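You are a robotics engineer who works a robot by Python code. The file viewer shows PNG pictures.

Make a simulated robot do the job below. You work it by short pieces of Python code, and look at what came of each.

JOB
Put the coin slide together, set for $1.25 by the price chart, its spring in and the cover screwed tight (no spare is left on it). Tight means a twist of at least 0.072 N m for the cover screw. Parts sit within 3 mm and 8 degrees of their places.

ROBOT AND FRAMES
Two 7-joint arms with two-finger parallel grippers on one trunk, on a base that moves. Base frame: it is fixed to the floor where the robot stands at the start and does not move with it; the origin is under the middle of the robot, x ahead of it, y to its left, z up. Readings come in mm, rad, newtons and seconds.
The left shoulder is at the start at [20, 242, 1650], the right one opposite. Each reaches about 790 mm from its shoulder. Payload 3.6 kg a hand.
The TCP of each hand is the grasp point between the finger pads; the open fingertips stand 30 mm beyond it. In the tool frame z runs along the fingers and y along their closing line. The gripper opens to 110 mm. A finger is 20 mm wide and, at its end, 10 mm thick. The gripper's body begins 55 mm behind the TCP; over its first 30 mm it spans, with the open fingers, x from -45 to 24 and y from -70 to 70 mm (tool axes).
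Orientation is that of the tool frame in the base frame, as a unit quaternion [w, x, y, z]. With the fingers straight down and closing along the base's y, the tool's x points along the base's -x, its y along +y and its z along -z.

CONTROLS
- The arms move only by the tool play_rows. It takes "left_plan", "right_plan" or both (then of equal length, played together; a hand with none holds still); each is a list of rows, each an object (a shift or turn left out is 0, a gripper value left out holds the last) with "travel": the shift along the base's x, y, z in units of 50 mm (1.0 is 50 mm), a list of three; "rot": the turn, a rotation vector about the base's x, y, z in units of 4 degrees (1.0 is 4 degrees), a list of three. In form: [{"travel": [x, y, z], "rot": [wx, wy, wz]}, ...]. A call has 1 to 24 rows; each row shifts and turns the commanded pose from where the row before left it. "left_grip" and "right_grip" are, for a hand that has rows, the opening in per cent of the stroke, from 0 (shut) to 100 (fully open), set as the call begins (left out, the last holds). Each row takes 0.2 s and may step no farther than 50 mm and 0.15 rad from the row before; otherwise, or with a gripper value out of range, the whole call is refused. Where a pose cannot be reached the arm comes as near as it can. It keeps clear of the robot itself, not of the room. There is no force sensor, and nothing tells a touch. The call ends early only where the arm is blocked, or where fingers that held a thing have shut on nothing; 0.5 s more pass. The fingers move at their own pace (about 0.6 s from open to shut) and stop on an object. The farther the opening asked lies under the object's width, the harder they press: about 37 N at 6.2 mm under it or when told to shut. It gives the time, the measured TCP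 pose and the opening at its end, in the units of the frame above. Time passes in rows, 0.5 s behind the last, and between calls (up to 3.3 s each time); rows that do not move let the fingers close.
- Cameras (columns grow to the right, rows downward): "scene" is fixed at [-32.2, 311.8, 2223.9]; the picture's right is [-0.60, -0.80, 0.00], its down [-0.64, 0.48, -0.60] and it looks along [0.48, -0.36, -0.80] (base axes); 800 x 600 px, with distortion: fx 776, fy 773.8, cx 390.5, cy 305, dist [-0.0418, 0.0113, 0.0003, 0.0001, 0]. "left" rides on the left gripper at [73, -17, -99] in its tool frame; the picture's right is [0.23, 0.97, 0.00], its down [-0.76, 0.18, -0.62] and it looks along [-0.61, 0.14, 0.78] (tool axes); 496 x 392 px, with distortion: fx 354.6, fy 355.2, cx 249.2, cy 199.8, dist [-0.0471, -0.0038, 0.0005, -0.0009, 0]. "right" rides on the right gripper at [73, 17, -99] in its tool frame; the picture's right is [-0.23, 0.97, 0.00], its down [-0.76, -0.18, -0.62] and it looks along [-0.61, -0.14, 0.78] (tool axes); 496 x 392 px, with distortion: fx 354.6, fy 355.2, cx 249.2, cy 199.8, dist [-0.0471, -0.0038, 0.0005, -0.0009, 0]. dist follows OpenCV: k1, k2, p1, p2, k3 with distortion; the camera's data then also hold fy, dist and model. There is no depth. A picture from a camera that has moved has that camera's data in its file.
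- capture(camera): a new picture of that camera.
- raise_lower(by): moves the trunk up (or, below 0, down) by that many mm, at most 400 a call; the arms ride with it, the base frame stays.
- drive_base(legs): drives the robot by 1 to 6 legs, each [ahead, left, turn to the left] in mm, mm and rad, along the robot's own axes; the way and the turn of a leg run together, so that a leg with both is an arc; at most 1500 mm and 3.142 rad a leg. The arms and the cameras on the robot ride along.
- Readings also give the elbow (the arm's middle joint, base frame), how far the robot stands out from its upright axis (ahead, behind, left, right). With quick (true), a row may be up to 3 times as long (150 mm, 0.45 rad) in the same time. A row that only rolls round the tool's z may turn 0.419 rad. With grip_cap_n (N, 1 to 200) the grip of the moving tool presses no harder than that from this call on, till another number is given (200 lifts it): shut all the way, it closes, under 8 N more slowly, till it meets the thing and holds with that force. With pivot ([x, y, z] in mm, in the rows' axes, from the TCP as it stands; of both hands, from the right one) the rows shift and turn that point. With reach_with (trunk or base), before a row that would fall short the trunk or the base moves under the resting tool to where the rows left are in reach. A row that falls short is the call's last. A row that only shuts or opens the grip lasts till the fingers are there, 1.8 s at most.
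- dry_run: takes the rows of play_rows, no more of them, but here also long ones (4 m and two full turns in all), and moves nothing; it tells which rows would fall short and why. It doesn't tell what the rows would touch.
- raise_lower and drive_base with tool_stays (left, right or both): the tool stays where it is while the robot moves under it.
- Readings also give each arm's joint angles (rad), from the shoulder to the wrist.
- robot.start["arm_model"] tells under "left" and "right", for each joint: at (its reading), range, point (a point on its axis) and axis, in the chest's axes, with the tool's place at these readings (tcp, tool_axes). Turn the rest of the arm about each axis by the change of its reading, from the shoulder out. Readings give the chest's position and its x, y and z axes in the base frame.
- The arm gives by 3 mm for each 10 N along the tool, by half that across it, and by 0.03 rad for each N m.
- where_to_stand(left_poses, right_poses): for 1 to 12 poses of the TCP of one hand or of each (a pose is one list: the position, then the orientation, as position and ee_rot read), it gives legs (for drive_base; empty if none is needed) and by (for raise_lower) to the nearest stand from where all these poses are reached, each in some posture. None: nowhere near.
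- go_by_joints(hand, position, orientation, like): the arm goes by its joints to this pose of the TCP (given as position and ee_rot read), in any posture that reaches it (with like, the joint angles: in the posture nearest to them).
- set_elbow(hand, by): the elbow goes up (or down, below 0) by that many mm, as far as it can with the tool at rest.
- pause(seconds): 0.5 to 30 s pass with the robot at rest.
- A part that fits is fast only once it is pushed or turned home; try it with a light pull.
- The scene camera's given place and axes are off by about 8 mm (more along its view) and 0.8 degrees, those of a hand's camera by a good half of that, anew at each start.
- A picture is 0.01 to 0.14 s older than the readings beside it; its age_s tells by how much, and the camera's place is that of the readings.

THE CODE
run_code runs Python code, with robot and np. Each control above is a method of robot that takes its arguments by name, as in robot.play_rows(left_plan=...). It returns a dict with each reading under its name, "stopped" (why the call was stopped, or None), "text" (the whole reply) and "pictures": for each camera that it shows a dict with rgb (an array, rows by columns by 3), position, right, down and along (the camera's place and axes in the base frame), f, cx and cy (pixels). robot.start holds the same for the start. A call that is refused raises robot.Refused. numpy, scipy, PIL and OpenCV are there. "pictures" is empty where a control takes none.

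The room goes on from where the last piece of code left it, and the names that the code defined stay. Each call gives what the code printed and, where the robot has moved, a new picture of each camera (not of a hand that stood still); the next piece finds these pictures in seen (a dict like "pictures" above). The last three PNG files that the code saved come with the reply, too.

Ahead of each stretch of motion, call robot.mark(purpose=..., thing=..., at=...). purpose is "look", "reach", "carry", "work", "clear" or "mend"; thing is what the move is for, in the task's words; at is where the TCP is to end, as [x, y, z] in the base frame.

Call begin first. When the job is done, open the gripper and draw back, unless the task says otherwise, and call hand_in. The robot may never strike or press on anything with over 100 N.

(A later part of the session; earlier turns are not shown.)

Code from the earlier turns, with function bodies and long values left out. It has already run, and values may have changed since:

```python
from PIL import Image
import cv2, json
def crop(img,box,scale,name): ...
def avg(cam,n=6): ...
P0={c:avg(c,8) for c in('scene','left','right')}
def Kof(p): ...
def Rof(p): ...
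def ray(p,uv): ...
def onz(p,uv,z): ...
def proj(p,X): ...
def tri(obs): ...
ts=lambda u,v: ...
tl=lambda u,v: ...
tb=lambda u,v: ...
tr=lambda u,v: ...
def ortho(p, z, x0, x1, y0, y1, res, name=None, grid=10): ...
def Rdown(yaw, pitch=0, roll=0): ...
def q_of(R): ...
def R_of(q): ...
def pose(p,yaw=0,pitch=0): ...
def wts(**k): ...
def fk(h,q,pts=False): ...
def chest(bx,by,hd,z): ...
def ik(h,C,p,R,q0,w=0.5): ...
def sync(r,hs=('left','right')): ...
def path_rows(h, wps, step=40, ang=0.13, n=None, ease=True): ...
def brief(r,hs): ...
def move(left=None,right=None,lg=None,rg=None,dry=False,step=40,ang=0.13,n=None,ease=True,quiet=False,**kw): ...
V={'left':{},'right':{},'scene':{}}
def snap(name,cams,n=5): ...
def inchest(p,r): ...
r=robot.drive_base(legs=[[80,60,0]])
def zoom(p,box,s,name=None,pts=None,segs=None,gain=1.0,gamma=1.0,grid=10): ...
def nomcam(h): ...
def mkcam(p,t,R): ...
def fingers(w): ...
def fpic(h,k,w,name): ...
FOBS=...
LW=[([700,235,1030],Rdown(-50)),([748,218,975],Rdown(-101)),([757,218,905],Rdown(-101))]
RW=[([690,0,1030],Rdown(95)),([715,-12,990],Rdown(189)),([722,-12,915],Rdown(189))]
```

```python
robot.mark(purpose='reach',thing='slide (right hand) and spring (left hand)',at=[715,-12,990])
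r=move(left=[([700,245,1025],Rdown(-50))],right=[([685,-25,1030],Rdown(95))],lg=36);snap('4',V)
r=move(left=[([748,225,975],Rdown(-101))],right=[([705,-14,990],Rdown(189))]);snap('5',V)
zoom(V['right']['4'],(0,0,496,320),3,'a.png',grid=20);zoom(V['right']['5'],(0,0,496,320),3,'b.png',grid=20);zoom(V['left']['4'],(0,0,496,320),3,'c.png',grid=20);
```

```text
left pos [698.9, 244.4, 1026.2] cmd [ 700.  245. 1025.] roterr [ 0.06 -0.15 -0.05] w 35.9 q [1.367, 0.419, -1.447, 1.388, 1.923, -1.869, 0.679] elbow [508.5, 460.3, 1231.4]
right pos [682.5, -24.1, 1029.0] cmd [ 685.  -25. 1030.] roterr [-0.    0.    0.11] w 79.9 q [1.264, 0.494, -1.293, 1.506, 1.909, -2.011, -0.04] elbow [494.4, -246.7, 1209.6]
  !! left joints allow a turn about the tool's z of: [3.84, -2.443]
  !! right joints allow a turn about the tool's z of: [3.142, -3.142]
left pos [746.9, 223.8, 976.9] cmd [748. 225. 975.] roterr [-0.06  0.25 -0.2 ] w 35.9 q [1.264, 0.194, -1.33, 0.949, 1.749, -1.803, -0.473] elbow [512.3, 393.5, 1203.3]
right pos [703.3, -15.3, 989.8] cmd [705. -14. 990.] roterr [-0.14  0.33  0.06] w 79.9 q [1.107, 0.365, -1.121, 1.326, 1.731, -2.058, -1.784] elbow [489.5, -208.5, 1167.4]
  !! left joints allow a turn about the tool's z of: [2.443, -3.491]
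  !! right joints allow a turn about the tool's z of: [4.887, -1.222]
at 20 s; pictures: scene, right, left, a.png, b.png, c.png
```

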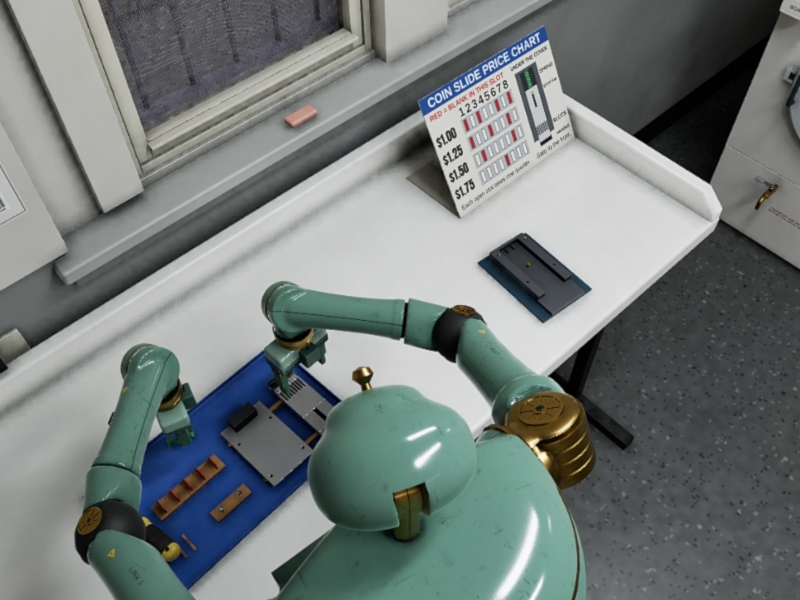

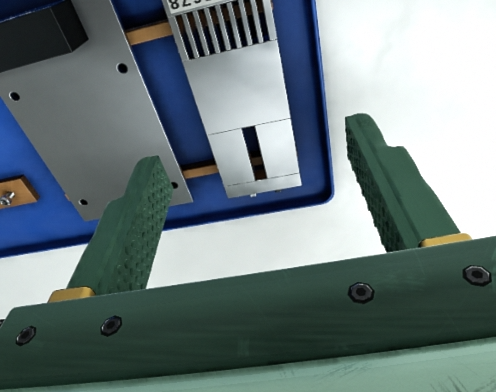

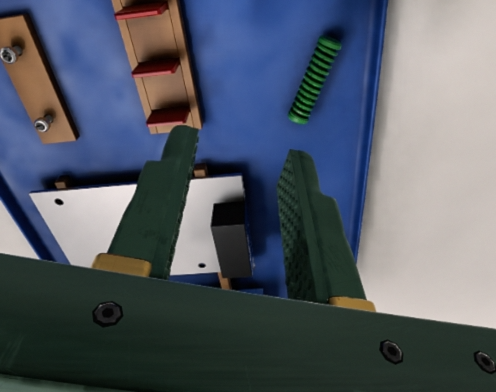

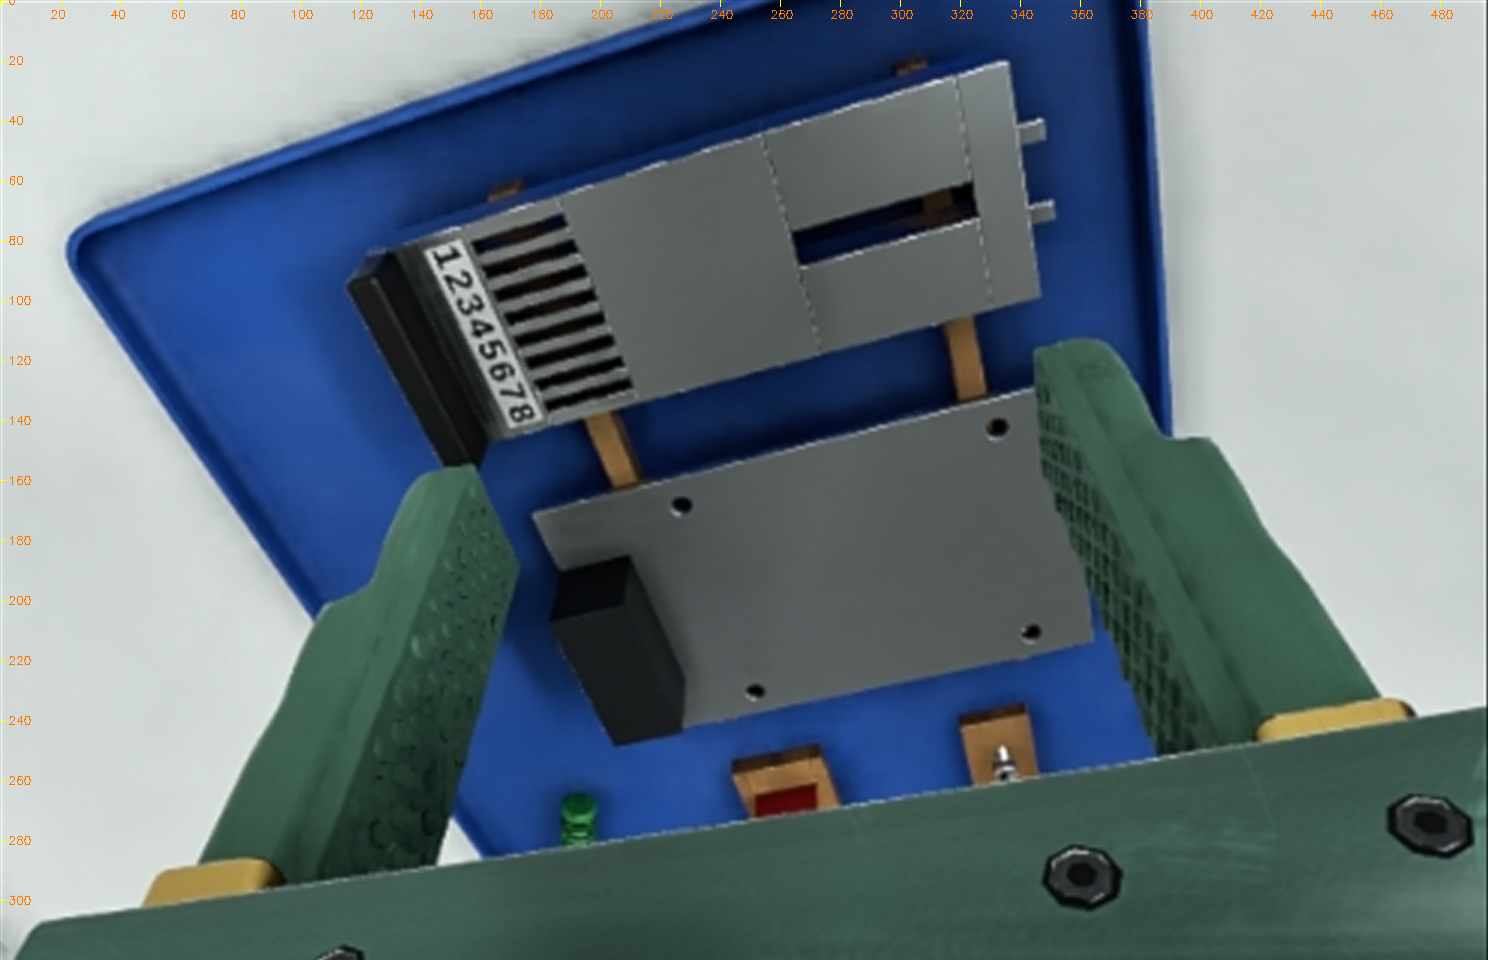

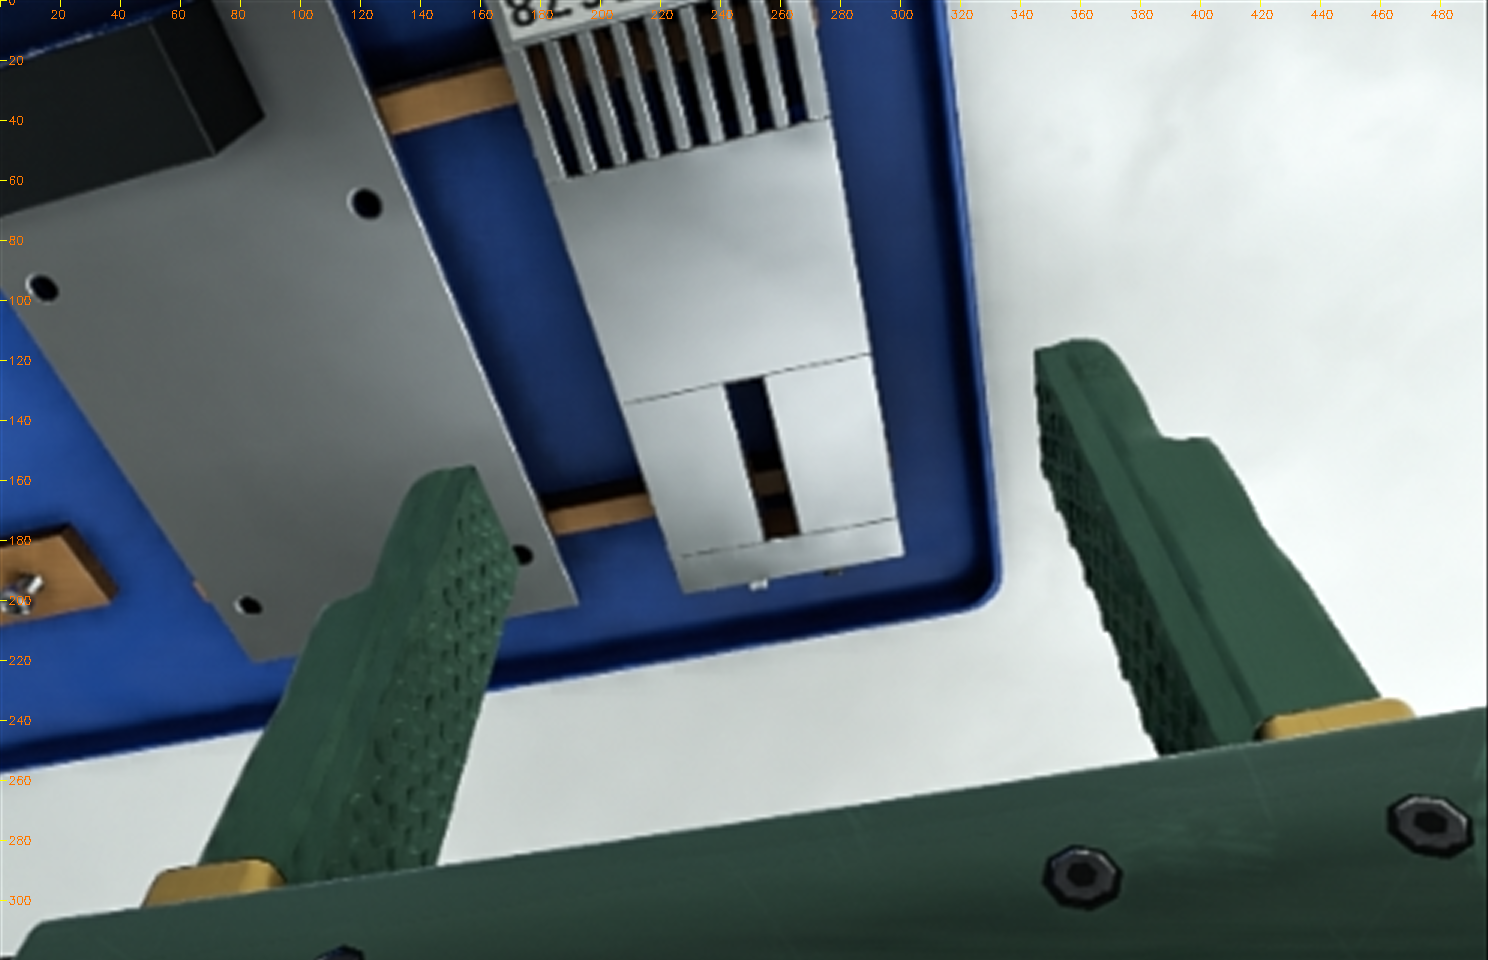

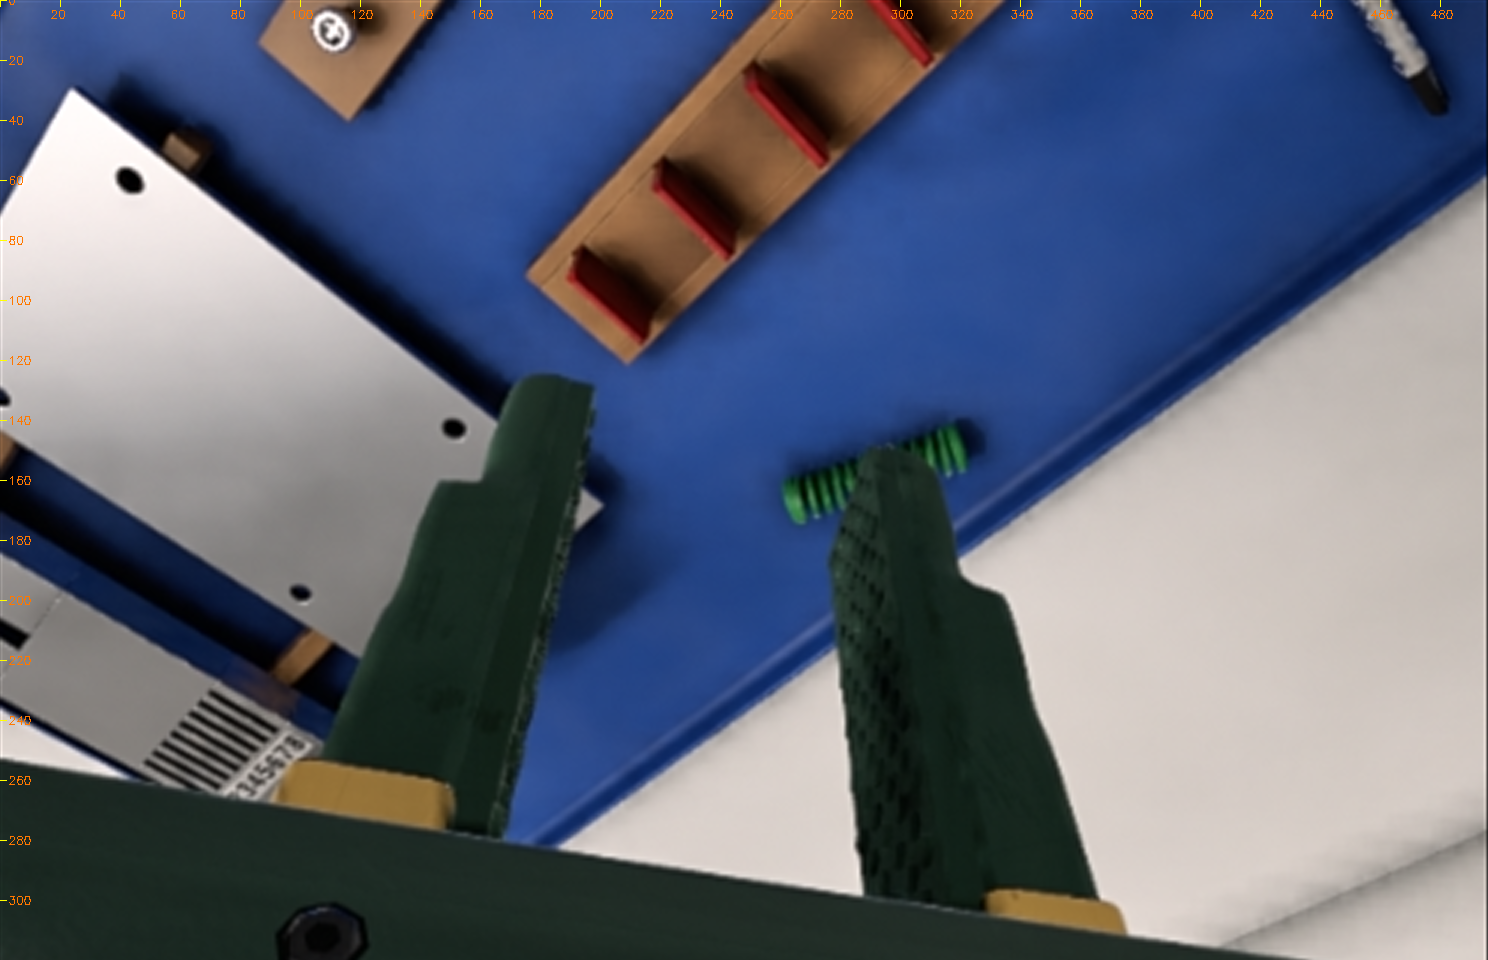

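```python
zoom(V['right']['2'],(280,0,496,220),5,'a.png',grid=20);zoom(V['left']['5'],(0,0,400,310),4,'b.png',grid=20,gamma=.75);zoom(V['right']['4'],(105,10,365,170),6,'c.png',grid=20,gamma=.6);
```

```text
at 20 s; pictures: a.png, b.png, c.png
```

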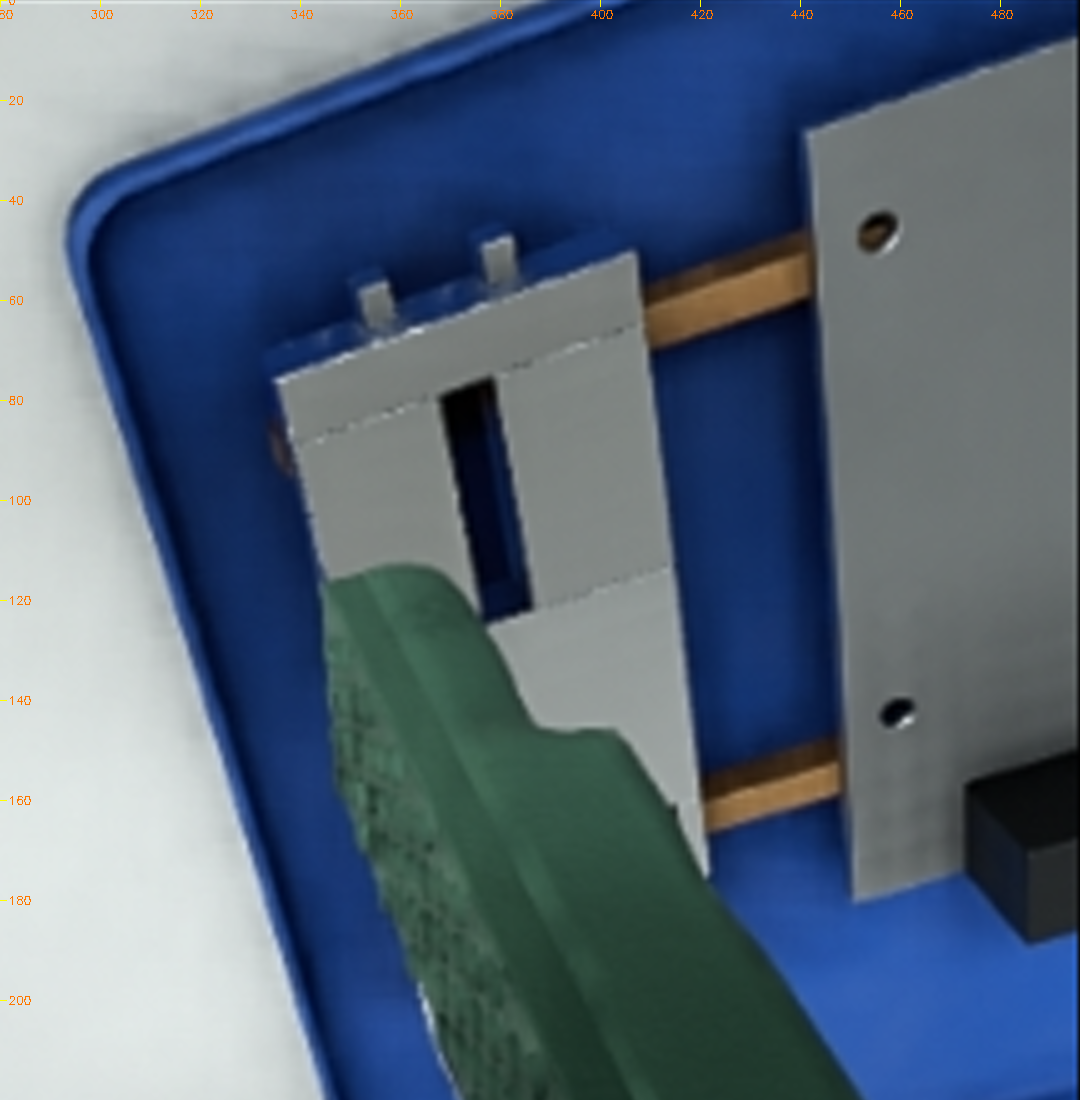

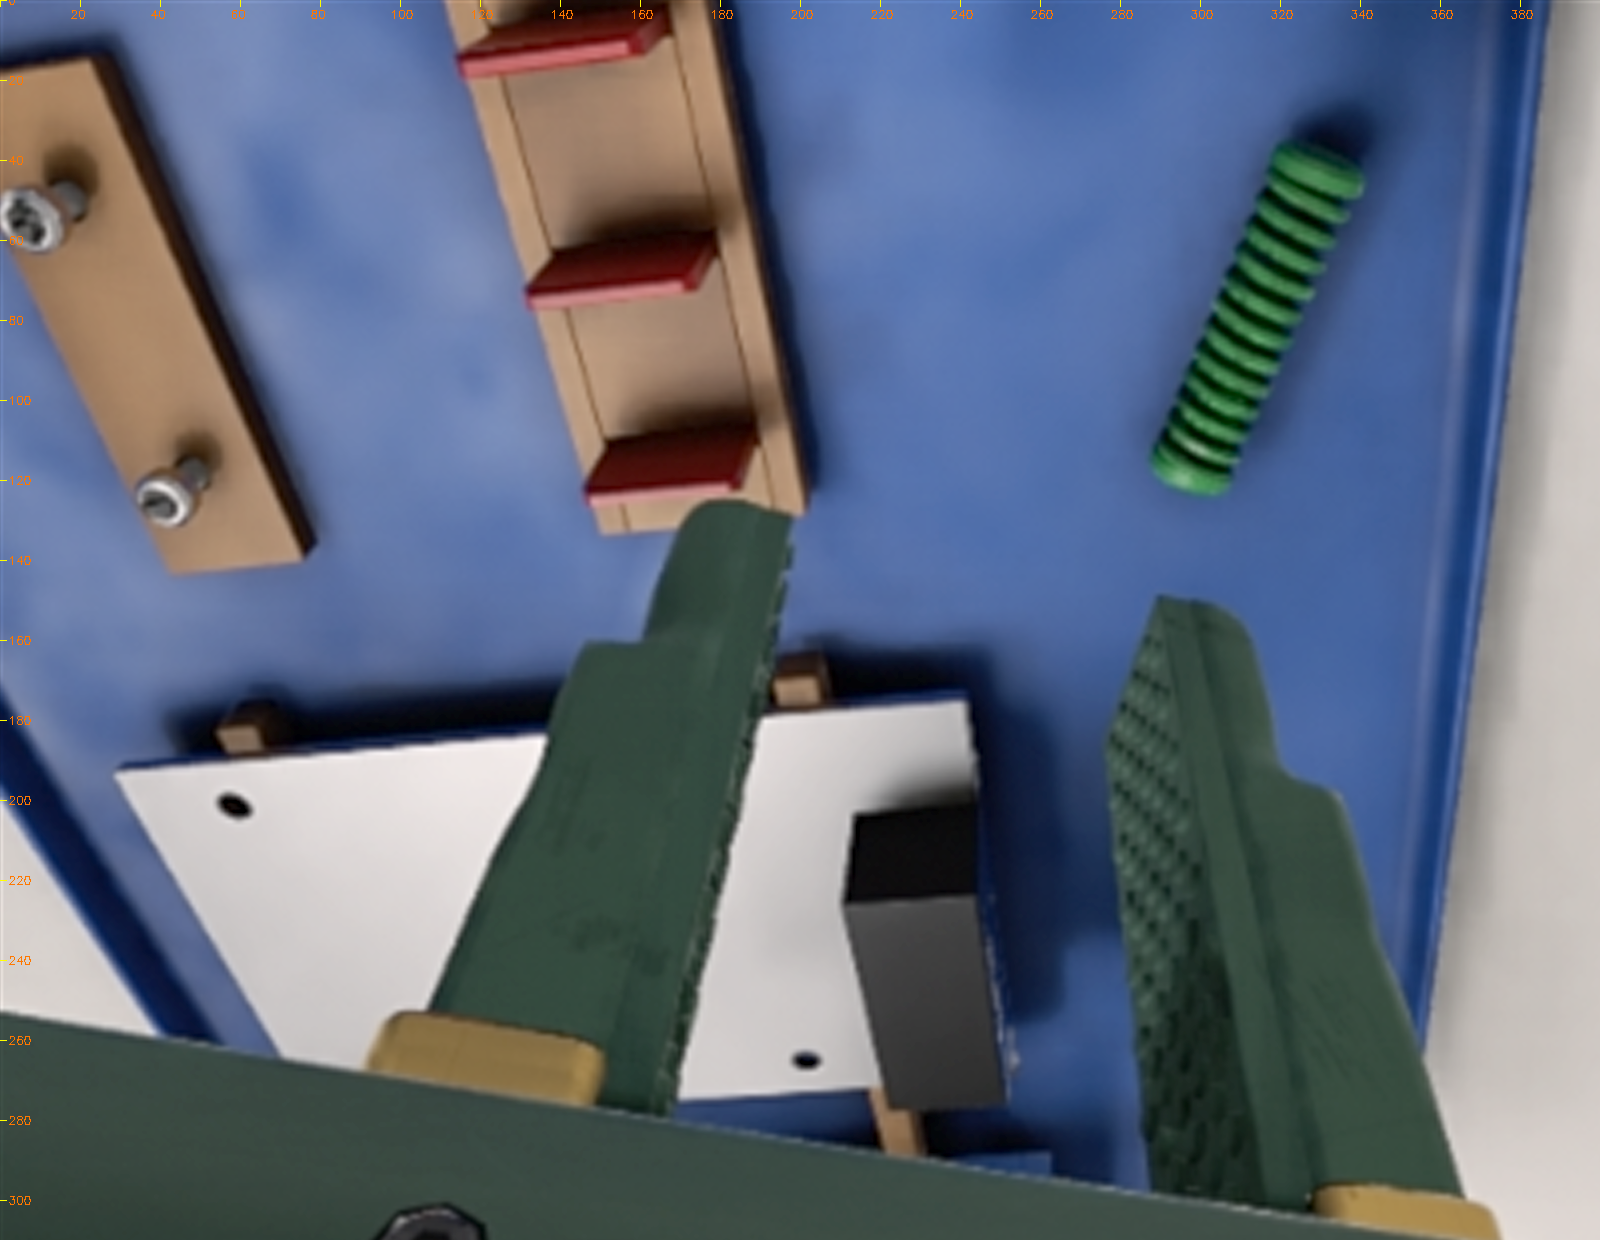

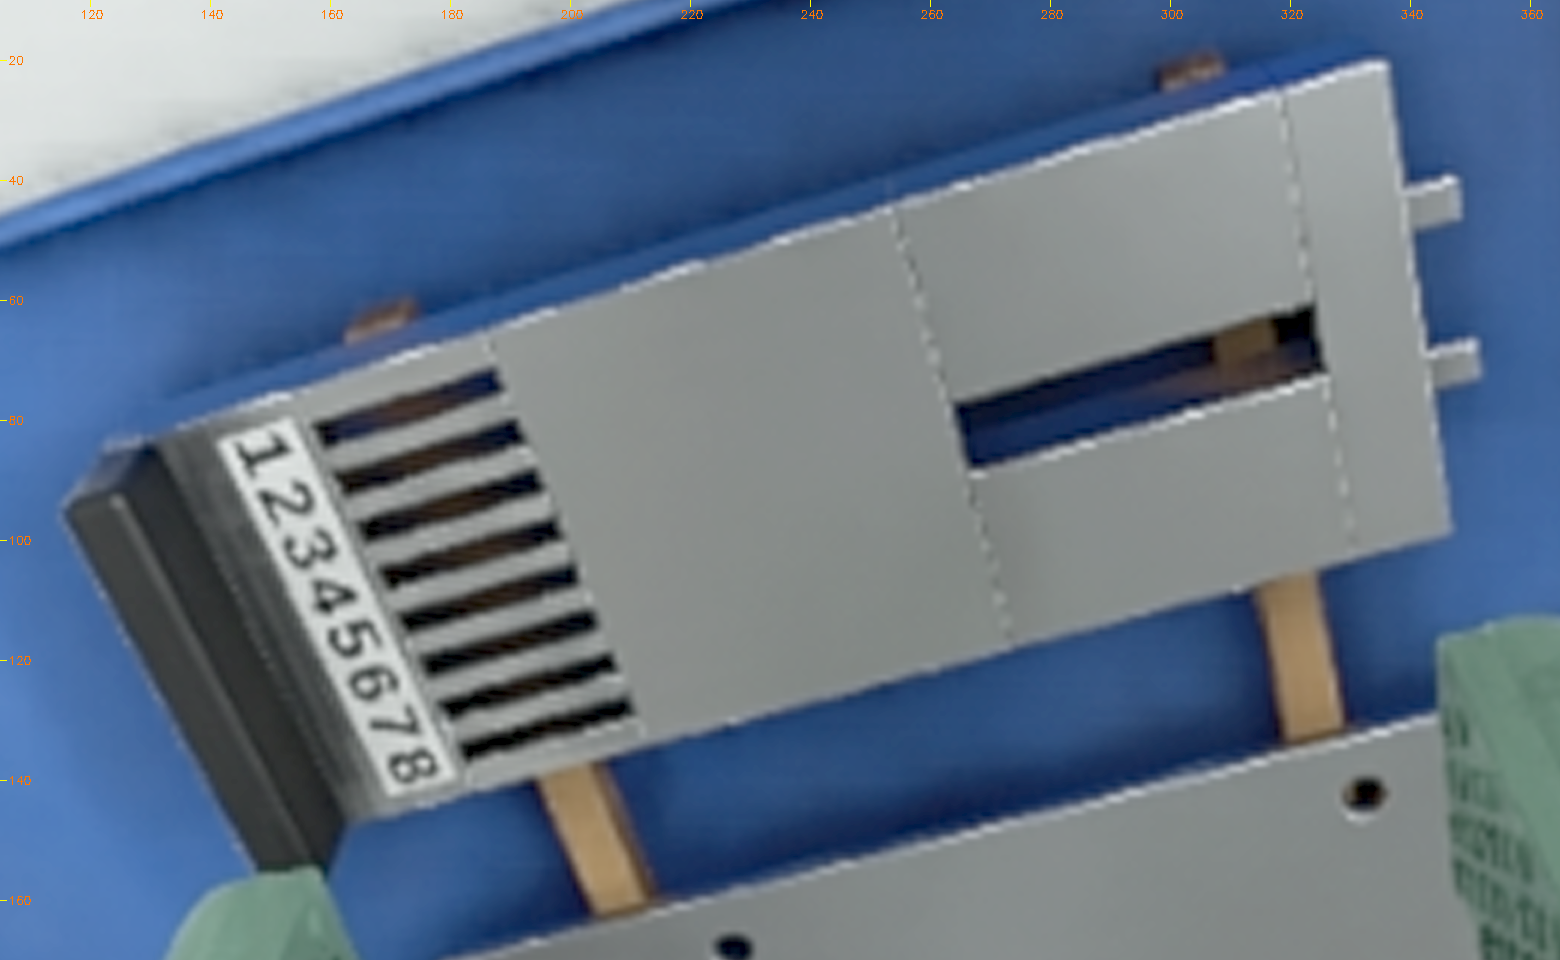

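```python
PR={}
def par(n,v,s=50.):
    PR[n]=[float(v),float(v),float(s)]
def pars(s=20.,**k):
    for n,v in k.items(): par(n,v,s)
def val(): return {k:v[0] for k,v in PR.items()}
def frame(n,p,yaw,tilt=0.01,sp=50,sy=10):
    for a,v in zip('xyz',p): par(n+'_'+a,v,sp)
    par(n+'_yaw',yaw,sy);par(n+'_rx',0,tilt);par(n+'_ry',0,tilt)
def rod(v): return cv2.Rodrigues(np.radians(np.array(v,float)))[0]
def FR(d,n): return np.array([d[n+'_x'],d[n+'_y'],d[n+'_z']]),rod([0,0,d[n+'_yaw']])@rod([d[n+'_rx'],d[n+'_ry'],0])
def six(n,sp,sr):
    for a in 'xyz': par(n+'_'+a,0,sp);par(n+'_r'+a,0,sr)
def SIX(d,n): return np.array([d[n+'_x'],d[n+'_y'],d[n+'_z']]),rod([d[n+'_rx'],d[n+'_ry'],d[n+'_rz']])
for h in('left','right'): six('he'+h,3,.5)
six('hescene',8,.8)
def HE(d,h):
    t,R=nomcam(h);dt,dR=SIX(d,'he'+h);return t+dt,dR@R
V['left']['0']['read']=V['right']['0']['read']={k:v for k,v in robot.start.items() if k not in('pictures','text')}
rd1={'left_position':[469.4,150.3,1061.3],'left_ee_rot':[0,0,1,0],'right_position':[489.9,-170.8,1060.3],'right_ee_rot':[-.001,0,1,0]}
V['left']['1']['read']=V['right']['1']['read']=rd1
def toolread(h,k,show=False):
    p=V[h][k]
    if 'tool' not in p or show:
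        t,R=nomcam(h);R1=Rof(p)@R.T;t1=p['position']-R1@t
        t2=np.array(p['read'][h+'_position']);R2=R_of(p['read'][h+'_ee_rot']).as_matrix()
        e=cv2.Rodrigues(R2@R1.T)[0].ravel()
        if show: print(h,k,'cam',t1,'tcp-cam',t2-t1,np.degrees(e),'cmd',p['cmd'][0] if 'cmd' in p else '')
        p['tool']=((t1+t2)/2,cv2.Rodrigues(e/2)[0]@R1)
    return p['tool']
def TOOL(d,h,k):
    t,R=toolread(h,k);n='v'+h[0]+k
    if n+'_x' not in d: return t,R
    dt,dR=SIX(d,n);return t+dt,dR@R
def CAM(d,h,k):
    if h=='scene':
        p=V[h][k];dt,dR=SIX(d,'hescene');return p['position']+dt,dR@Rof(p)
    t,R=TOOL(d,h,k);a,B=HE(d,h);return t+R@a,R@B
def cam(h,k): return mkcam(V[h][k],*CAM(val(),h,k))
def pj(p,t,R,X):
    c=(X-t)@R;x=c[:,0]/c[:,2];y=c[:,1]/c[:,2];r2=x*x+y*y;k1,k2,p1,p2,k3=p['dist'];g=1+k1*r2+k2*r2*r2
    return np.c_[(x*g+2*p1*x*y+p2*(r2+2*x*x))*p['f']+p['cx'],(y*g+p1*(r2+2*y*y)+2*p2*x*y)*p['fy']+p['cy']]
FLIP=np.diag([-1.,1,-1])
def OBJ(d,fr,h,k):
    # 'tool': tool axes; 'H...' : a frame in the upright hand frame (x away from the camera, z up)
    if fr=='w': return np.zeros(3),np.eye(3)
    if fr=='tool': return TOOL(d,h,k)
    if fr[0]=='H':
        t,R=TOOL(d,h,k);a,B=FR(d,fr);return t+R@FLIP@a,R@FLIP@B
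    return FR(d,fr)
GR={}   # residual groups: name -> (fun(d), deps)
def deps_of(fun):
    class D(dict):
        def __getitem__(s,k):
            v=dict.__getitem__(s,k);used.add(k);return v
    used=set();fun(D(val()));return used
def group(name,fun): GR[name]=(fun,deps_of(fun))
def needview(h,k):
    if h!='scene' and 'v'+h[0]+k+'_x' not in PR: six('v'+h[0]+k,.7,.12)
ENV={'np':np,'cos':lambda a:np.cos(np.radians(a)),'sin':lambda a:np.sin(np.radians(a))}
def pts(h,k,fr,obs,T=lambda u,v:(u,v),sig=.4,tag=''):
    needview(h,k);code=compile('['+','.join('('+NAMED.get(e,e)+')' for e in obs)+']','','eval');uv=np.array([T(*q) for q in obs.values()]);p=V[h][k]
    def f(d):
        t,R=OBJ(d,fr,h,k);X=np.array(eval(code,ENV,d),float)@R.T+t
        return ((pj(p,*CAM(d,h,k),X)-uv)/sig).ravel()
    group(f'{h[0]}{k}:{fr}{tag}',f)
def solve(only=None,free=None,it=8,show=False):
    G={k:v for k,v in GR.items() if only is None or only(k)}
    names=sorted(set().union(*[g[1] for g in G.values()]))
    if free is not None: names=[n for n in names if free(n)]
    ix={n:i for i,n in enumerate(names)};d=val()
    m=np.array([PR[n][1] for n in names]);s=np.array([PR[n][2] for n in names])
    for _ in range(it):
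        x=np.array([d[n] for n in names]);Hh=np.diag(1/s**2);g=(x-m)/s**2
        for f,dp in G.values():
            r0=f(d);dp=[n for n in dp if n in ix]
            if not dp or not len(r0): continue
            J=np.zeros((len(r0),len(dp)))
            for j,n in enumerate(dp):
                o=d[n];d[n]=o+1e-4;J[:,j]=(f(d)-r0)/1e-4;d[n]=o
            w=1/(1+(r0/2.5)**2)**(.5 if _<3 else 1);ii=[ix[n] for n in dp]
            Hh[np.ix_(ii,ii)]+=J.T@(J*w[:,None]);g[ii]+=J.T@(w*r0)
        dx=-np.linalg.solve(Hh,g)
        for n,e in zip(names,dx): d[n]+=e
        if np.abs(dx).max()<2e-3 and _>3: break
    sd=np.sqrt(np.diag(np.linalg.inv(Hh)))
    for n,e in zip(names,sd): PR[n][0]=d[n];SD[n]=e
    if show: print({k:round(float(np.sqrt(np.mean(f(d)**2))),1) for k,(f,_) in G.items() if len(f(d))})
SD={}
def show(*pre):
    for p in pre: print('  '.join(f'{n}={v[0]:.2f}±{SD.get(n,0):.2f}' for n,v in PR.items() if n.startswith(p) and v[2]>.02))
frame('cov',[573,80,900],189);frame('sl',[602,-28,902],189);frame('rack',[662,252,885],9);frame('blk',[588,205,885],9)
pars(cW=48,cL=152,chv=39.5,chr=19,chf=108,gW=28,gL=20,gH=18,sW=28,s1=12,s2=57,s3=105,s4=130,s5=150,s6=156,sH=20,sT=10,spw=4.3,rkL=73,rkW=17,bkL=39,bkW=12)
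par('fz',30,.3);par('fx',9.5,1);par('fy',0,.3)
NAMED=dict(cRR='0,cW,0',cRL='0,-cW,0',cFR='-cL,cW,0',cFL='-cL,-cW,0',hRR='-chr,chv,0',hRL='-chr,-chv,0',hFR='-chf,chv,0',hFL='-chf,-chv,0',
 sRR='0,sW,0',sRL='0,-sW,0',m1R='-s1,sW,0',m1L='-s1,-sW,0',m2R='-s2,sW,0',m2L='-s2,-sW,0',m3R='-s3,sW,0',m3L='-s3,-sW,0',p1R='-s1,spw,0',p1L='-s1,-spw,0',p2R='-s2,spw,0',p2L='-s2,-spw,0',
 rNR='-rkW,-rkL,0',rNL='-rkW,rkL,0',rFR='rkW,-rkL,0',rFL='rkW,rkL,0',bNR='-bkW,-bkL,0',bNL='-bkW,bkL,0',bFR='bkW,-bkL,0',bFL='bkW,bkL,0',
 gtRR='-cL+gL,gW,gH',gtRL='-cL+gL,-gW,gH',gtFR='-cL,gW,gH',gtFL='-cL,-gW,gH',gbRR='-cL+gL,gW,0',gbRL='-cL+gL,-gW,0')
Z=lambda x0,y0,s,o=0:(lambda u,v:(x0+u/s-o,y0+v/s-o))
def fobs(h,w,s,a,b):
    p=V[h]['0'];uv=np.array([q for q in(a,b) if q is not None]);sel=[q is not None for q in(a,b)]
    group(f'fing{h}{w}{s}',lambda d:((pj(p,*HE(d,h),np.array([[d['fx'],s*(w/2+d['fy']),d['fz']],[-d['fx'],s*(w/2+d['fy']),d['fz']]])[sel])-uv)/.5).ravel())
for h in FOBS:
    for o in FOBS[h]: fobs(h,*o)
fobs('left',35.9,1,(1158/4,595/4),(1105/4,742/4));fobs('left',35.9,-1,(792/4,514/4),None)
T=Z(0,0,3)
pts('right','4','cov',dict(cFR=(532,512),cRL=(1094,641),hFR=(681,506),hRR=(997,428),hFL=(755,692),hRL=(1031,633),gtFR=(549,621),gtFL=(616,746),gtRL=(683,733),gbRR=(629,555)),T)
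pts('right','4','sl',dict(sRR=(1386,58),sRL=(1452,532),m1R=(1281,90),m1L=(1355,560),m2R=(891,207),m2L=(1012,649),m3R=(488,334),m3L=(648,745),p1R=(1311,303),p1L=(1327,372),p2R=(949,404),p2L=(972,472)),Z(105,10,6))
pts('right','5','cov',dict(hFR=(365,203),hFL=(42,287),hRL=(248,605),cRR=(579,604),cRL=(255,662),gtRR=(215,156),gbRR=(266,117)),T)
pts('right','5','sl',dict(sRR=(904,555),sRL=(685,594),m1R=(897,518),m1L=(673,558),m2R=(870,353),m2L=(623,404),m3R=(831,117),m3L=(549,182),p2R=(765,375),p2L=(723,383),p1R=(802,535),p1L=(764,542)),T)
T3=Z(100,0,3.5,.5)
pts('right','3','cov',dict(hFR=(1044,263),cFR=(1028,434),gtFR=(1153,450),gtRR=(1146,367),gbRR=(1107,324),gbRL=(1335,250)),T3)
pts('right','3','sl',dict(m2R=(586,216),m2L=(833,122),m3R=(654,409),m3L=(886,331)),T3)
T2=Z(280,0,5)
pts('right','2','cov',dict(cRR=(806,131),hRR=(879,232),hFR=(898,713),cFR=(853,903),gtFR=(1030,944),gtRR=(1030,851),gbRR=(965,783)),T2)
pts('right','2','sl',dict(sRR=(273,378),sRL=(636,250),m1R=(291,447),m1L=(643,324),m2L=(673,566),p1R=(438,395),p1L=(496,375),p2L=(533,608)),T2)
Tl=Z(0,0,3,.5)
pts('left','2','cov',dict(cRR=(78,136),cRL=(454,164),hRR=(131,213),hRL=(421,235),hFL=(447,522),cFL=(487,629),gtFL=(403,670),gtFR=(238,659),gtRL=(403,611),gbRL=(416,572)),Tl)
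pts('left','2','blk',dict(bNR=(588,258),bNL=(865,282),bFL=(853,362),bFR=(587,339)),Tl)
pts('left','2','rack',dict(rNR=(586,489),rNL=(1034,522),rFL=(1010,604),rFR=(586,574)),Tl)
T1=Z(30,140,3.5,.5)
pts('left','1','cov',dict(cRR=(254,83),cRL=(613,108),hRR=(298,144),hRL=(576,164),hFR=(338,377),hFL=(577,393),cFL=(606,480),cFR=(324,462)),T1)
pts('left','1','blk',dict(bFR=(724,241),bFL=(978,259),bNL=(992,193)),T1);pts('left','1','rack',dict(rFR=(707,432),rNL=(1144,391)),T1)
pts('left','3','cov',dict(hFL=(250,247),gbRL=(221,317),gtRL=(184,353)),Tl);pts('left','3','rack',dict(rNR=(415,207),rNL=(947,255),rFL=(924,367),rFR=(424,324)),Tl)
pts('left','4','cov',dict(cRL=(73,87),hRL=(129,181),hFL=(454,429),cFL=(604,506),hFR=(300,594)),T)
pts('left','4','rack',dict(rNR=(526,273),rFR=(628,364)),T);pts('left','4','blk',dict(bNR=(259,43),bFR=(350,121)),T)
T5=Z(0,0,4)
pts('left','5','cov',dict(cRL=(113,772),cFL=(966,700),hRL=(234,805),hFR=(806,1060),gtRL=(843,904),gtFL=(975,895),gtFR=(1006,1104),gtRR=(889,1109),gbRL=(853,815)),T5)
pts('left','5','rack',dict(rNR=(602,536),rFR=(806,514)),T5);pts('left','5','blk',dict(bNR=(172,575),bFR=(305,560),bFL=(92,57)),T5)
pts('scene','0','cov',dict(hRR=(931,469),hRL=(805,582),hFR=(801,349),hFL=(677,457),cRR=(973,483),cRL=(818,626),cFL=(601,414),cFR=(757,284)),ts)
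pts('scene','0','sl',dict(sRR=(1100,347),sRL=(1012,421)),ts)
for h in('left','right'):
    for k in V[h]: toolread(h,k,True)
solve(show=True);show('heleft','heright','hescene','cov','sl_','rack','blk','c','g','s','f','rk','bk','vr4','vr5','vl4','vl5')
```

```text
left 0 cam [ 332.25   99.98 1119.4 ] tcp-cam [ 1.65  1.92 -0.5 ] [ 0.13 -0.13 -0.08] cmd 
left 1 cam [ 468.94  148.81 1062.63] tcp-cam [ 0.46  1.49 -1.33] [-0.03 -0.14 -0.04] cmd 
left 2 cam [ 568.82  208.82 1062.47] tcp-cam [ 1.08  0.38 -1.67] [-0.02 -0.1   0.01] cmd [ 569.9  209.2 1060.8]
left 3 cam [ 649.7   269.66 1060.71] tcp-cam [ 0.8   0.74 -0.41] [-0.05 -0.18  0.02] cmd [ 650.5  270.4 1060.3]
left 4 cam [ 699.14  244.02 1026.49] tcp-cam [-0.24  0.38 -0.29] [-0.14 -0.21 -0.04] cmd [ 700.  245. 1025.]
left 5 cam [747.54 224.79 977.32] tcp-cam [-0.64 -0.99 -0.42] [-0.11  0.16 -0.15] cmd [748. 225. 975.]
right 0 cam [ 361.48 -199.45 1127.2 ] tcp-cam [-2.18  0.05  0.2 ] [ 0.02 -0.01  0.02] cmd 
right 1 cam [ 489.56 -170.65 1058.22] tcp-cam [ 0.34 -0.15  2.08] [ 0.05 -0.11  0.13] cmd 
right 2 cam [ 591.24 -110.53 1057.38] tcp-cam [-0.54  1.53  3.12] [-0.1  -0.04  0.  ] cmd [ 590.7 -109.  1060.5]
right 3 cam [ 672.24  -50.02 1057.01] tcp-cam [-0.74  0.92  2.59] [-0.08 -0.09  0.04] cmd [ 671.5  -49.1 1059.6]
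right 4 cam [ 683.86  -26.96 1028.13] tcp-cam [-1.36  2.86  0.87] [ 0.12 -0.07 -0.12] cmd [ 685.  -25. 1030.]
right 5 cam [705.14 -15.07 986.38] tcp-cam [-1.84 -0.23  3.42] [ 0.05  0.11 -0.02] cmd [705. -14. 990.]
{'fingright110.2-1': 0.4, 'fingright110.21': 1.1, 'fingright79.9-1': 0.7, 'fingright79.91': 1.4, 'fingleft109.7-1': 0.9, 'fingleft109.71': 0.3, 'fingleft35.91': 0.6, 'fingleft35.9-1': 1.0, 'r4:cov': 0.7, 'r4:sl': 1.0, 'r5:cov': 0.9, 'r5:sl': 0.7, 'r3:cov': 0.4, 'r3:sl': 1.0, 'r2:cov': 0.6, 'r2:sl': 0.8, 'l2:cov': 1.8, 'l2:blk': 0.5, 'l2:rack': 0.7, 'l1:cov': 0.6, 'l1:blk': 1.0, 'l1:rack': 0.8, 'l3:cov': 0.6, 'l3:rack': 0.5, 'l4:cov': 0.8, 'l4:rack': 0.9, 'l4:blk': 0.5, 'l5:cov': 0.9, 'l5:rack': 0.6, 'l5:blk': 0.4, 's0:cov': 0.6, 's0:sl': 0.9}
heleft_x=2.48±0.37  heleft_rx=0.13±0.10  heleft_y=2.34±0.32  heleft_ry=0.72±0.11  heleft_z=2.65±0.52  heleft_rz=-0.80±0.08
heright_x=7.58±0.39  heright_rx=0.25±0.09  heright_y=0.59±0.33  heright_ry=-0.14±0.11  heright_z=-4.54±0.51  heright_rz=-0.09±0.08
hescene_x=5.63±6.00  hescene_rx=0.96±0.27  hescene_y=0.60±6.90  hescene_ry=-0.35±0.25  hescene_z=-5.25±5.57  hescene_rz=-0.76±0.18
cov_x=598.06±0.34  cov_y=88.79±0.32  cov_z=865.97±0.67  cov_yaw=188.53±0.08
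sl_x=619.17±0.35  sl_y=-19.48±0.34  sl_z=876.10±0.65  sl_yaw=188.50±0.11
rack_x=692.41±0.42  rack_y=264.73±0.46  rack_z=859.63±0.72  rack_yaw=8.67±0.14
blk_x=616.42±0.37  blk_y=218.04±0.38  blk_z=858.94±0.67  blk_yaw=8.70±0.18
cov_x=598.06±0.34  cov_y=88.79±0.32  cov_z=865.97±0.67  cov_yaw=188.53±0.08  cW=50.06±0.12  cL=159.38±0.29  chv=40.00±0.10  chr=19.88±0.16  chf=114.97±0.23
gW=27.46±0.10  gL=23.21±0.15  gH=25.31±0.19
sl_x=619.17±0.35  sl_y=-19.48±0.34  sl_z=876.10±0.65  sl_yaw=188.50±0.11  sW=28.75±0.08  s1=12.14±0.16  s2=57.10±0.20  s3=108.01±0.27  s4=130.00±0.00  s5=150.00±0.00  s6=156.00±0.00  sH=20.00±0.00  sT=10.00±0.00  spw=4.65±0.10
fz=30.01±0.30  fx=9.64±0.07  fy=0.67±0.14
rkL=74.91±0.21  rkW=17.36±0.11
bkL=39.99±0.13  bkW=12.38±0.10
vr4_x=0.12±0.40  vr4_rx=0.02±0.10  vr4_y=-0.32±0.43  vr4_ry=0.05±0.10  vr4_z=0.50±0.45  vr4_rz=0.04±0.07
vr5_x=0.17±0.46  vr5_rx=-0.04±0.10  vr5_y=-0.11±0.38  vr5_ry=0.07±0.11  vr5_z=0.58±0.44  vr5_rz=-0.10±0.08
vl4_x=-0.33±0.44  vl4_rx=0.01±0.10  vl4_y=-0.55±0.45  vl4_ry=0.04±0.10  vl4_z=-0.53±0.48  vl4_rz=-0.00±0.09
vl5_x=-0.09±0.42  vl5_rx=-0.02±0.11  vl5_y=0.27±0.47  vl5_ry=0.03±0.10  vl5_z=-0.51±0.41  vl5_rz=0.09±0.08
at 20 s; pictures: none, as the robot has not moved
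```

```python
def loc(fr,X):
    t,R=FR(val(),fr);return (np.array(X)-t)@R
def wor(fr,X):
    t,R=FR(val(),fr);return np.array(X,float)@R.T+t
r4,r5,r3,r2=[cam('right',k) for k in '4532'];l1,l2,l3,l4,l5=[cam('left',k) for k in '12345'];s0=cam('scene','0')
T6=Z(105,10,6);zs=PR['sl_z'][0]
for n,q in dict(slot1f=(321,436),slot8f=(465,752),slot1r=(499,380),slot8r=(632,707),hb=(157,442),hb2=(345,826)).items(): print(n,loc('sl',onz(r4,T6(*q),zs)))
print('handle',[(loc('sl',X),e) for X,e in[tri([(r4,T6(62,512)),(r3,T3(721,605))])]])
print('slide bottom',[(loc('sl',X),e) for X,e in[tri([(r4,T6(1357,36)),(r2,T2(263,349))])]])
print('blk bottom',tri([(l5,T5(316,543)),(r4,T(958,712))]))
print('rack bottom',tri([(l2,Tl(591,480)),(r4,T(820,744))]))
print('stick',tri([(l2,Tl(1039,389)),(l3,Tl(945,69))]))
print('springA',tri([(l2,Tl(592,706)),(l3,Tl(446,504)),(l4,T(790,502)),(l5,T5(1190,476))]))
print('springB',tri([(l2,Tl(711,750)),(l3,Tl(591,562)),(l4,T(964,448)),(l5,T5(1320,165))]))
print('screw1',tri([(l2,Tl(647,317)),(l4,T(330,32)),(l5,T5(160,503))]))
print('screw2',tri([(l2,Tl(799,332)),(l5,T5(26,219)),(l1,T1(931,247))]))
print('blank1 top',tri([(l3,Tl(457,247)),(l4,T(572,271)),(l5,T5(585,499))]),tri([(l3,Tl(460,336)),(l4,T(646,341)),(l5,T5(734,489))]))
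print('tip',tri([(l2,Tl(1041,785)),(l3,Tl(976,612)),(l4,T(1442,115))]))
ortho(l5,857,750,820,195,275,.08,'a.png',10);ortho(l3,857,750,820,195,275,.08,'b.png',10)
ortho(s0,866,520,820,-760,-540,.25,'c.png',20);
```

```text
slot1f [-132.11   22.61    0.  ]
slot8f [-132.12  -22.99    0.  ]
slot1r [-108.41   22.76    0.  ]
slot8r [-108.08  -23.05    0.  ]
hb [-151.95   27.82    0.  ]
hb2 [-152.68  -28.92    0.  ]
handle [(array([-159.01,   28.16,   17.06]), [0.34, 0.34])]
slide bottom [(array([ -0.56,  28.29, -15.34]), [0.08, 0.08])]
blk bottom (array([634.  , 179.85, 851.6 ]), [0.51, 0.51])
rack bottom (array([687.02, 188.59, 852.75]), [0.23, 0.23])
stick (array([618.25, 319.3 , 856.93]), [0.1, 0.1])
springA (array([782.67, 203.99, 860.07]), [0.51, 0.22, 0.61, 0.61])
springB (array([795.11, 253.72, 860.55]), [0.51, 1.17, 0.86, 1.12])
screw1 (array([619.28, 195.97, 869.92]), [0.36, 0.48, 0.12])
screw2 (array([613.01, 239.74, 870.15]), [0.32, 0.4, 0.22])
blank1 top (array([689.24, 203.38, 875.58]), [0.59, 0.78, 0.85]) (array([712.72, 207.31, 878.87]), [0.32, 0.73, 0.49])
tip (array([784.86, 391.97, 858.04]), [0.09, 0.31, 0.24])
at 20 s; pictures: a.png, b.png, c.png
```

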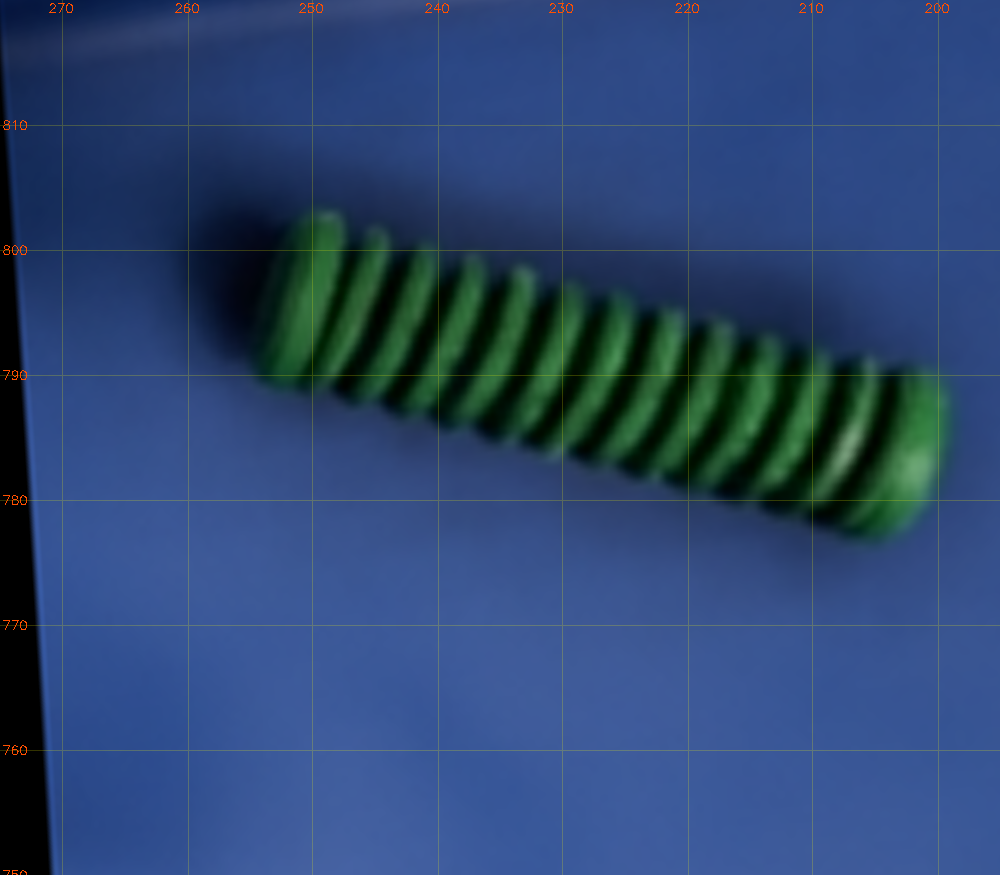

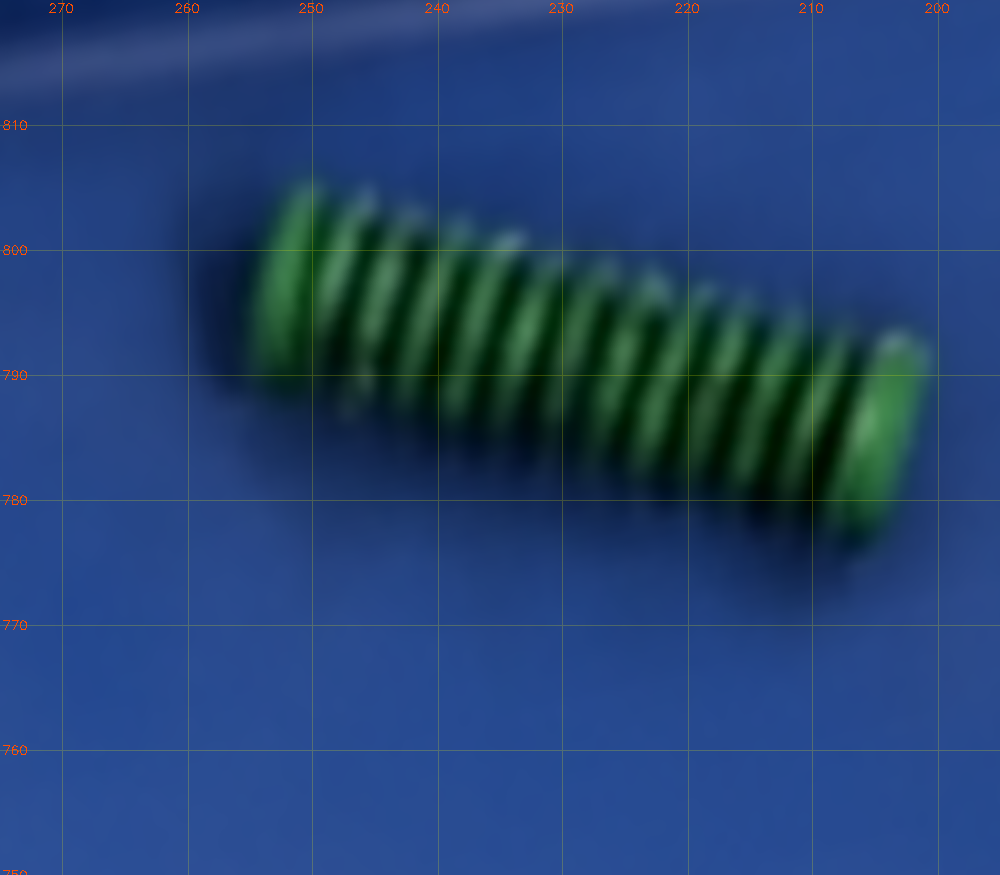

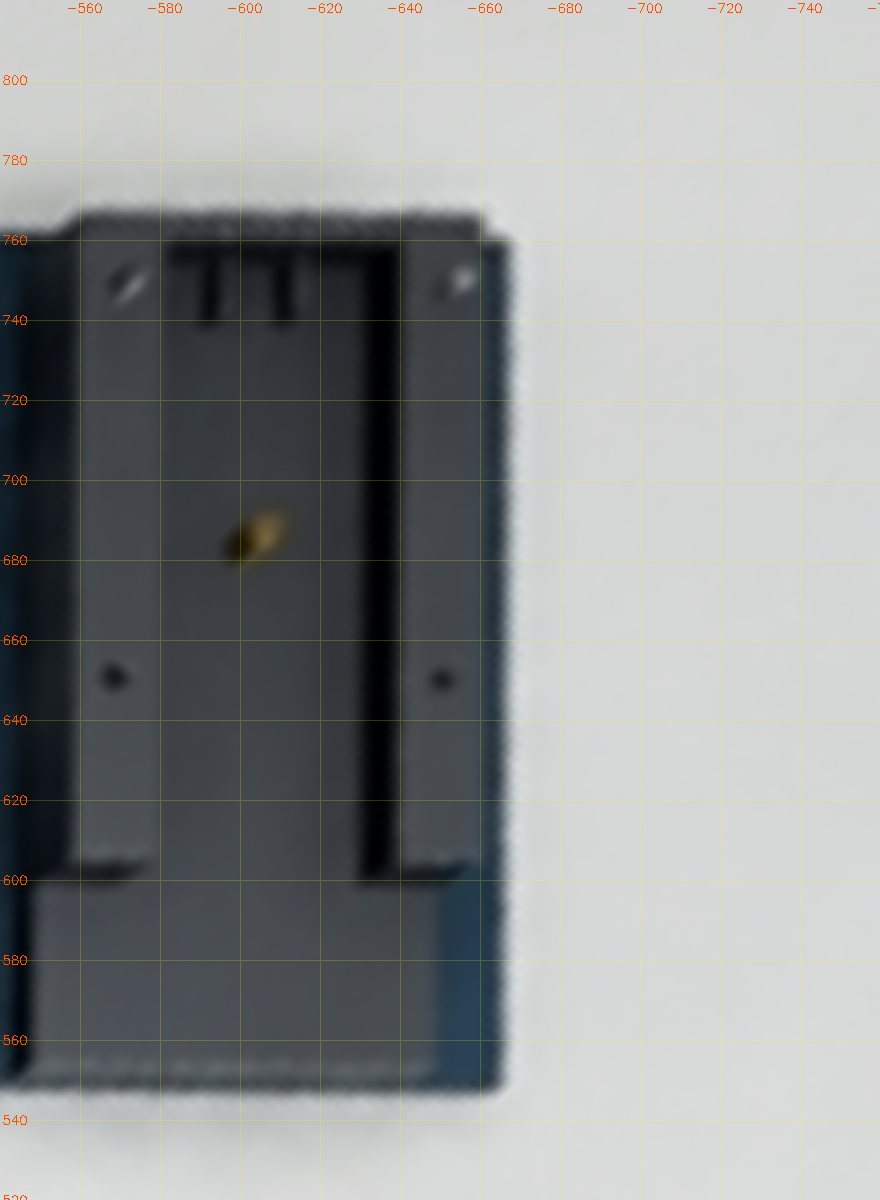

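```python
for uv in[(330,562),(400,497),(560,362),(650,284)]: print('edge',onz(s0,uv,830),onz(s0,uv,850))
robot.mark(purpose='reach',thing='slide (right hand) and spring (left hand)',at=[733,-2,894])
r=robot.raise_lower(by=-40);sync(r);print(r['text'])
```

```text
edge [419.76 134.   830.  ] [413.33 136.57 850.  ]
edge [439.56 -41.86 830.  ] [432.84 -36.76 850.  ]
edge [ 467.32 -494.18  830.  ] [ 460.21 -482.56  850.  ]
edge [ 489.22 -805.29  830.  ] [ 481.79 -789.19  850.  ]
time_s: 21.6
left_position: [746.9, 222.8, 936.6]
left_ee_rot: [0.0, 0.772, 0.635, -0.001]
left_gripper_width: 35.9
left_joint angles: [1.168, 0.185, -1.096, 1.026, 1.62, -1.97, -0.405]
left_elbow: [513.6, 393.2, 1132.3]
right_position: [703.0, -15.5, 950.9]
right_ee_rot: [0.001, 0.997, 0.078, -0.002]
right_gripper_width: 79.9
right_joint angles: [1.168, 0.405, -1.201, 1.379, 1.766, -2.005, -1.759]
right_elbow: [497.2, -218.2, 1136.6]
trunk travel left (down, up): [-381.0, 382.0]
robot x, y, heading: [181.6, 122.1, 0.002]
stands out: [626.0, 317.0, 352.0, 415.0]
chest position: [211.9, 120.6, 1267.4]
chest axes: [[0.9964, 0.0001, -0.0851], [-0.0001, 1.0, 0.0], [0.0851, 0.0, 0.9964]]
at 22 s; pictures: scene, right, left
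```

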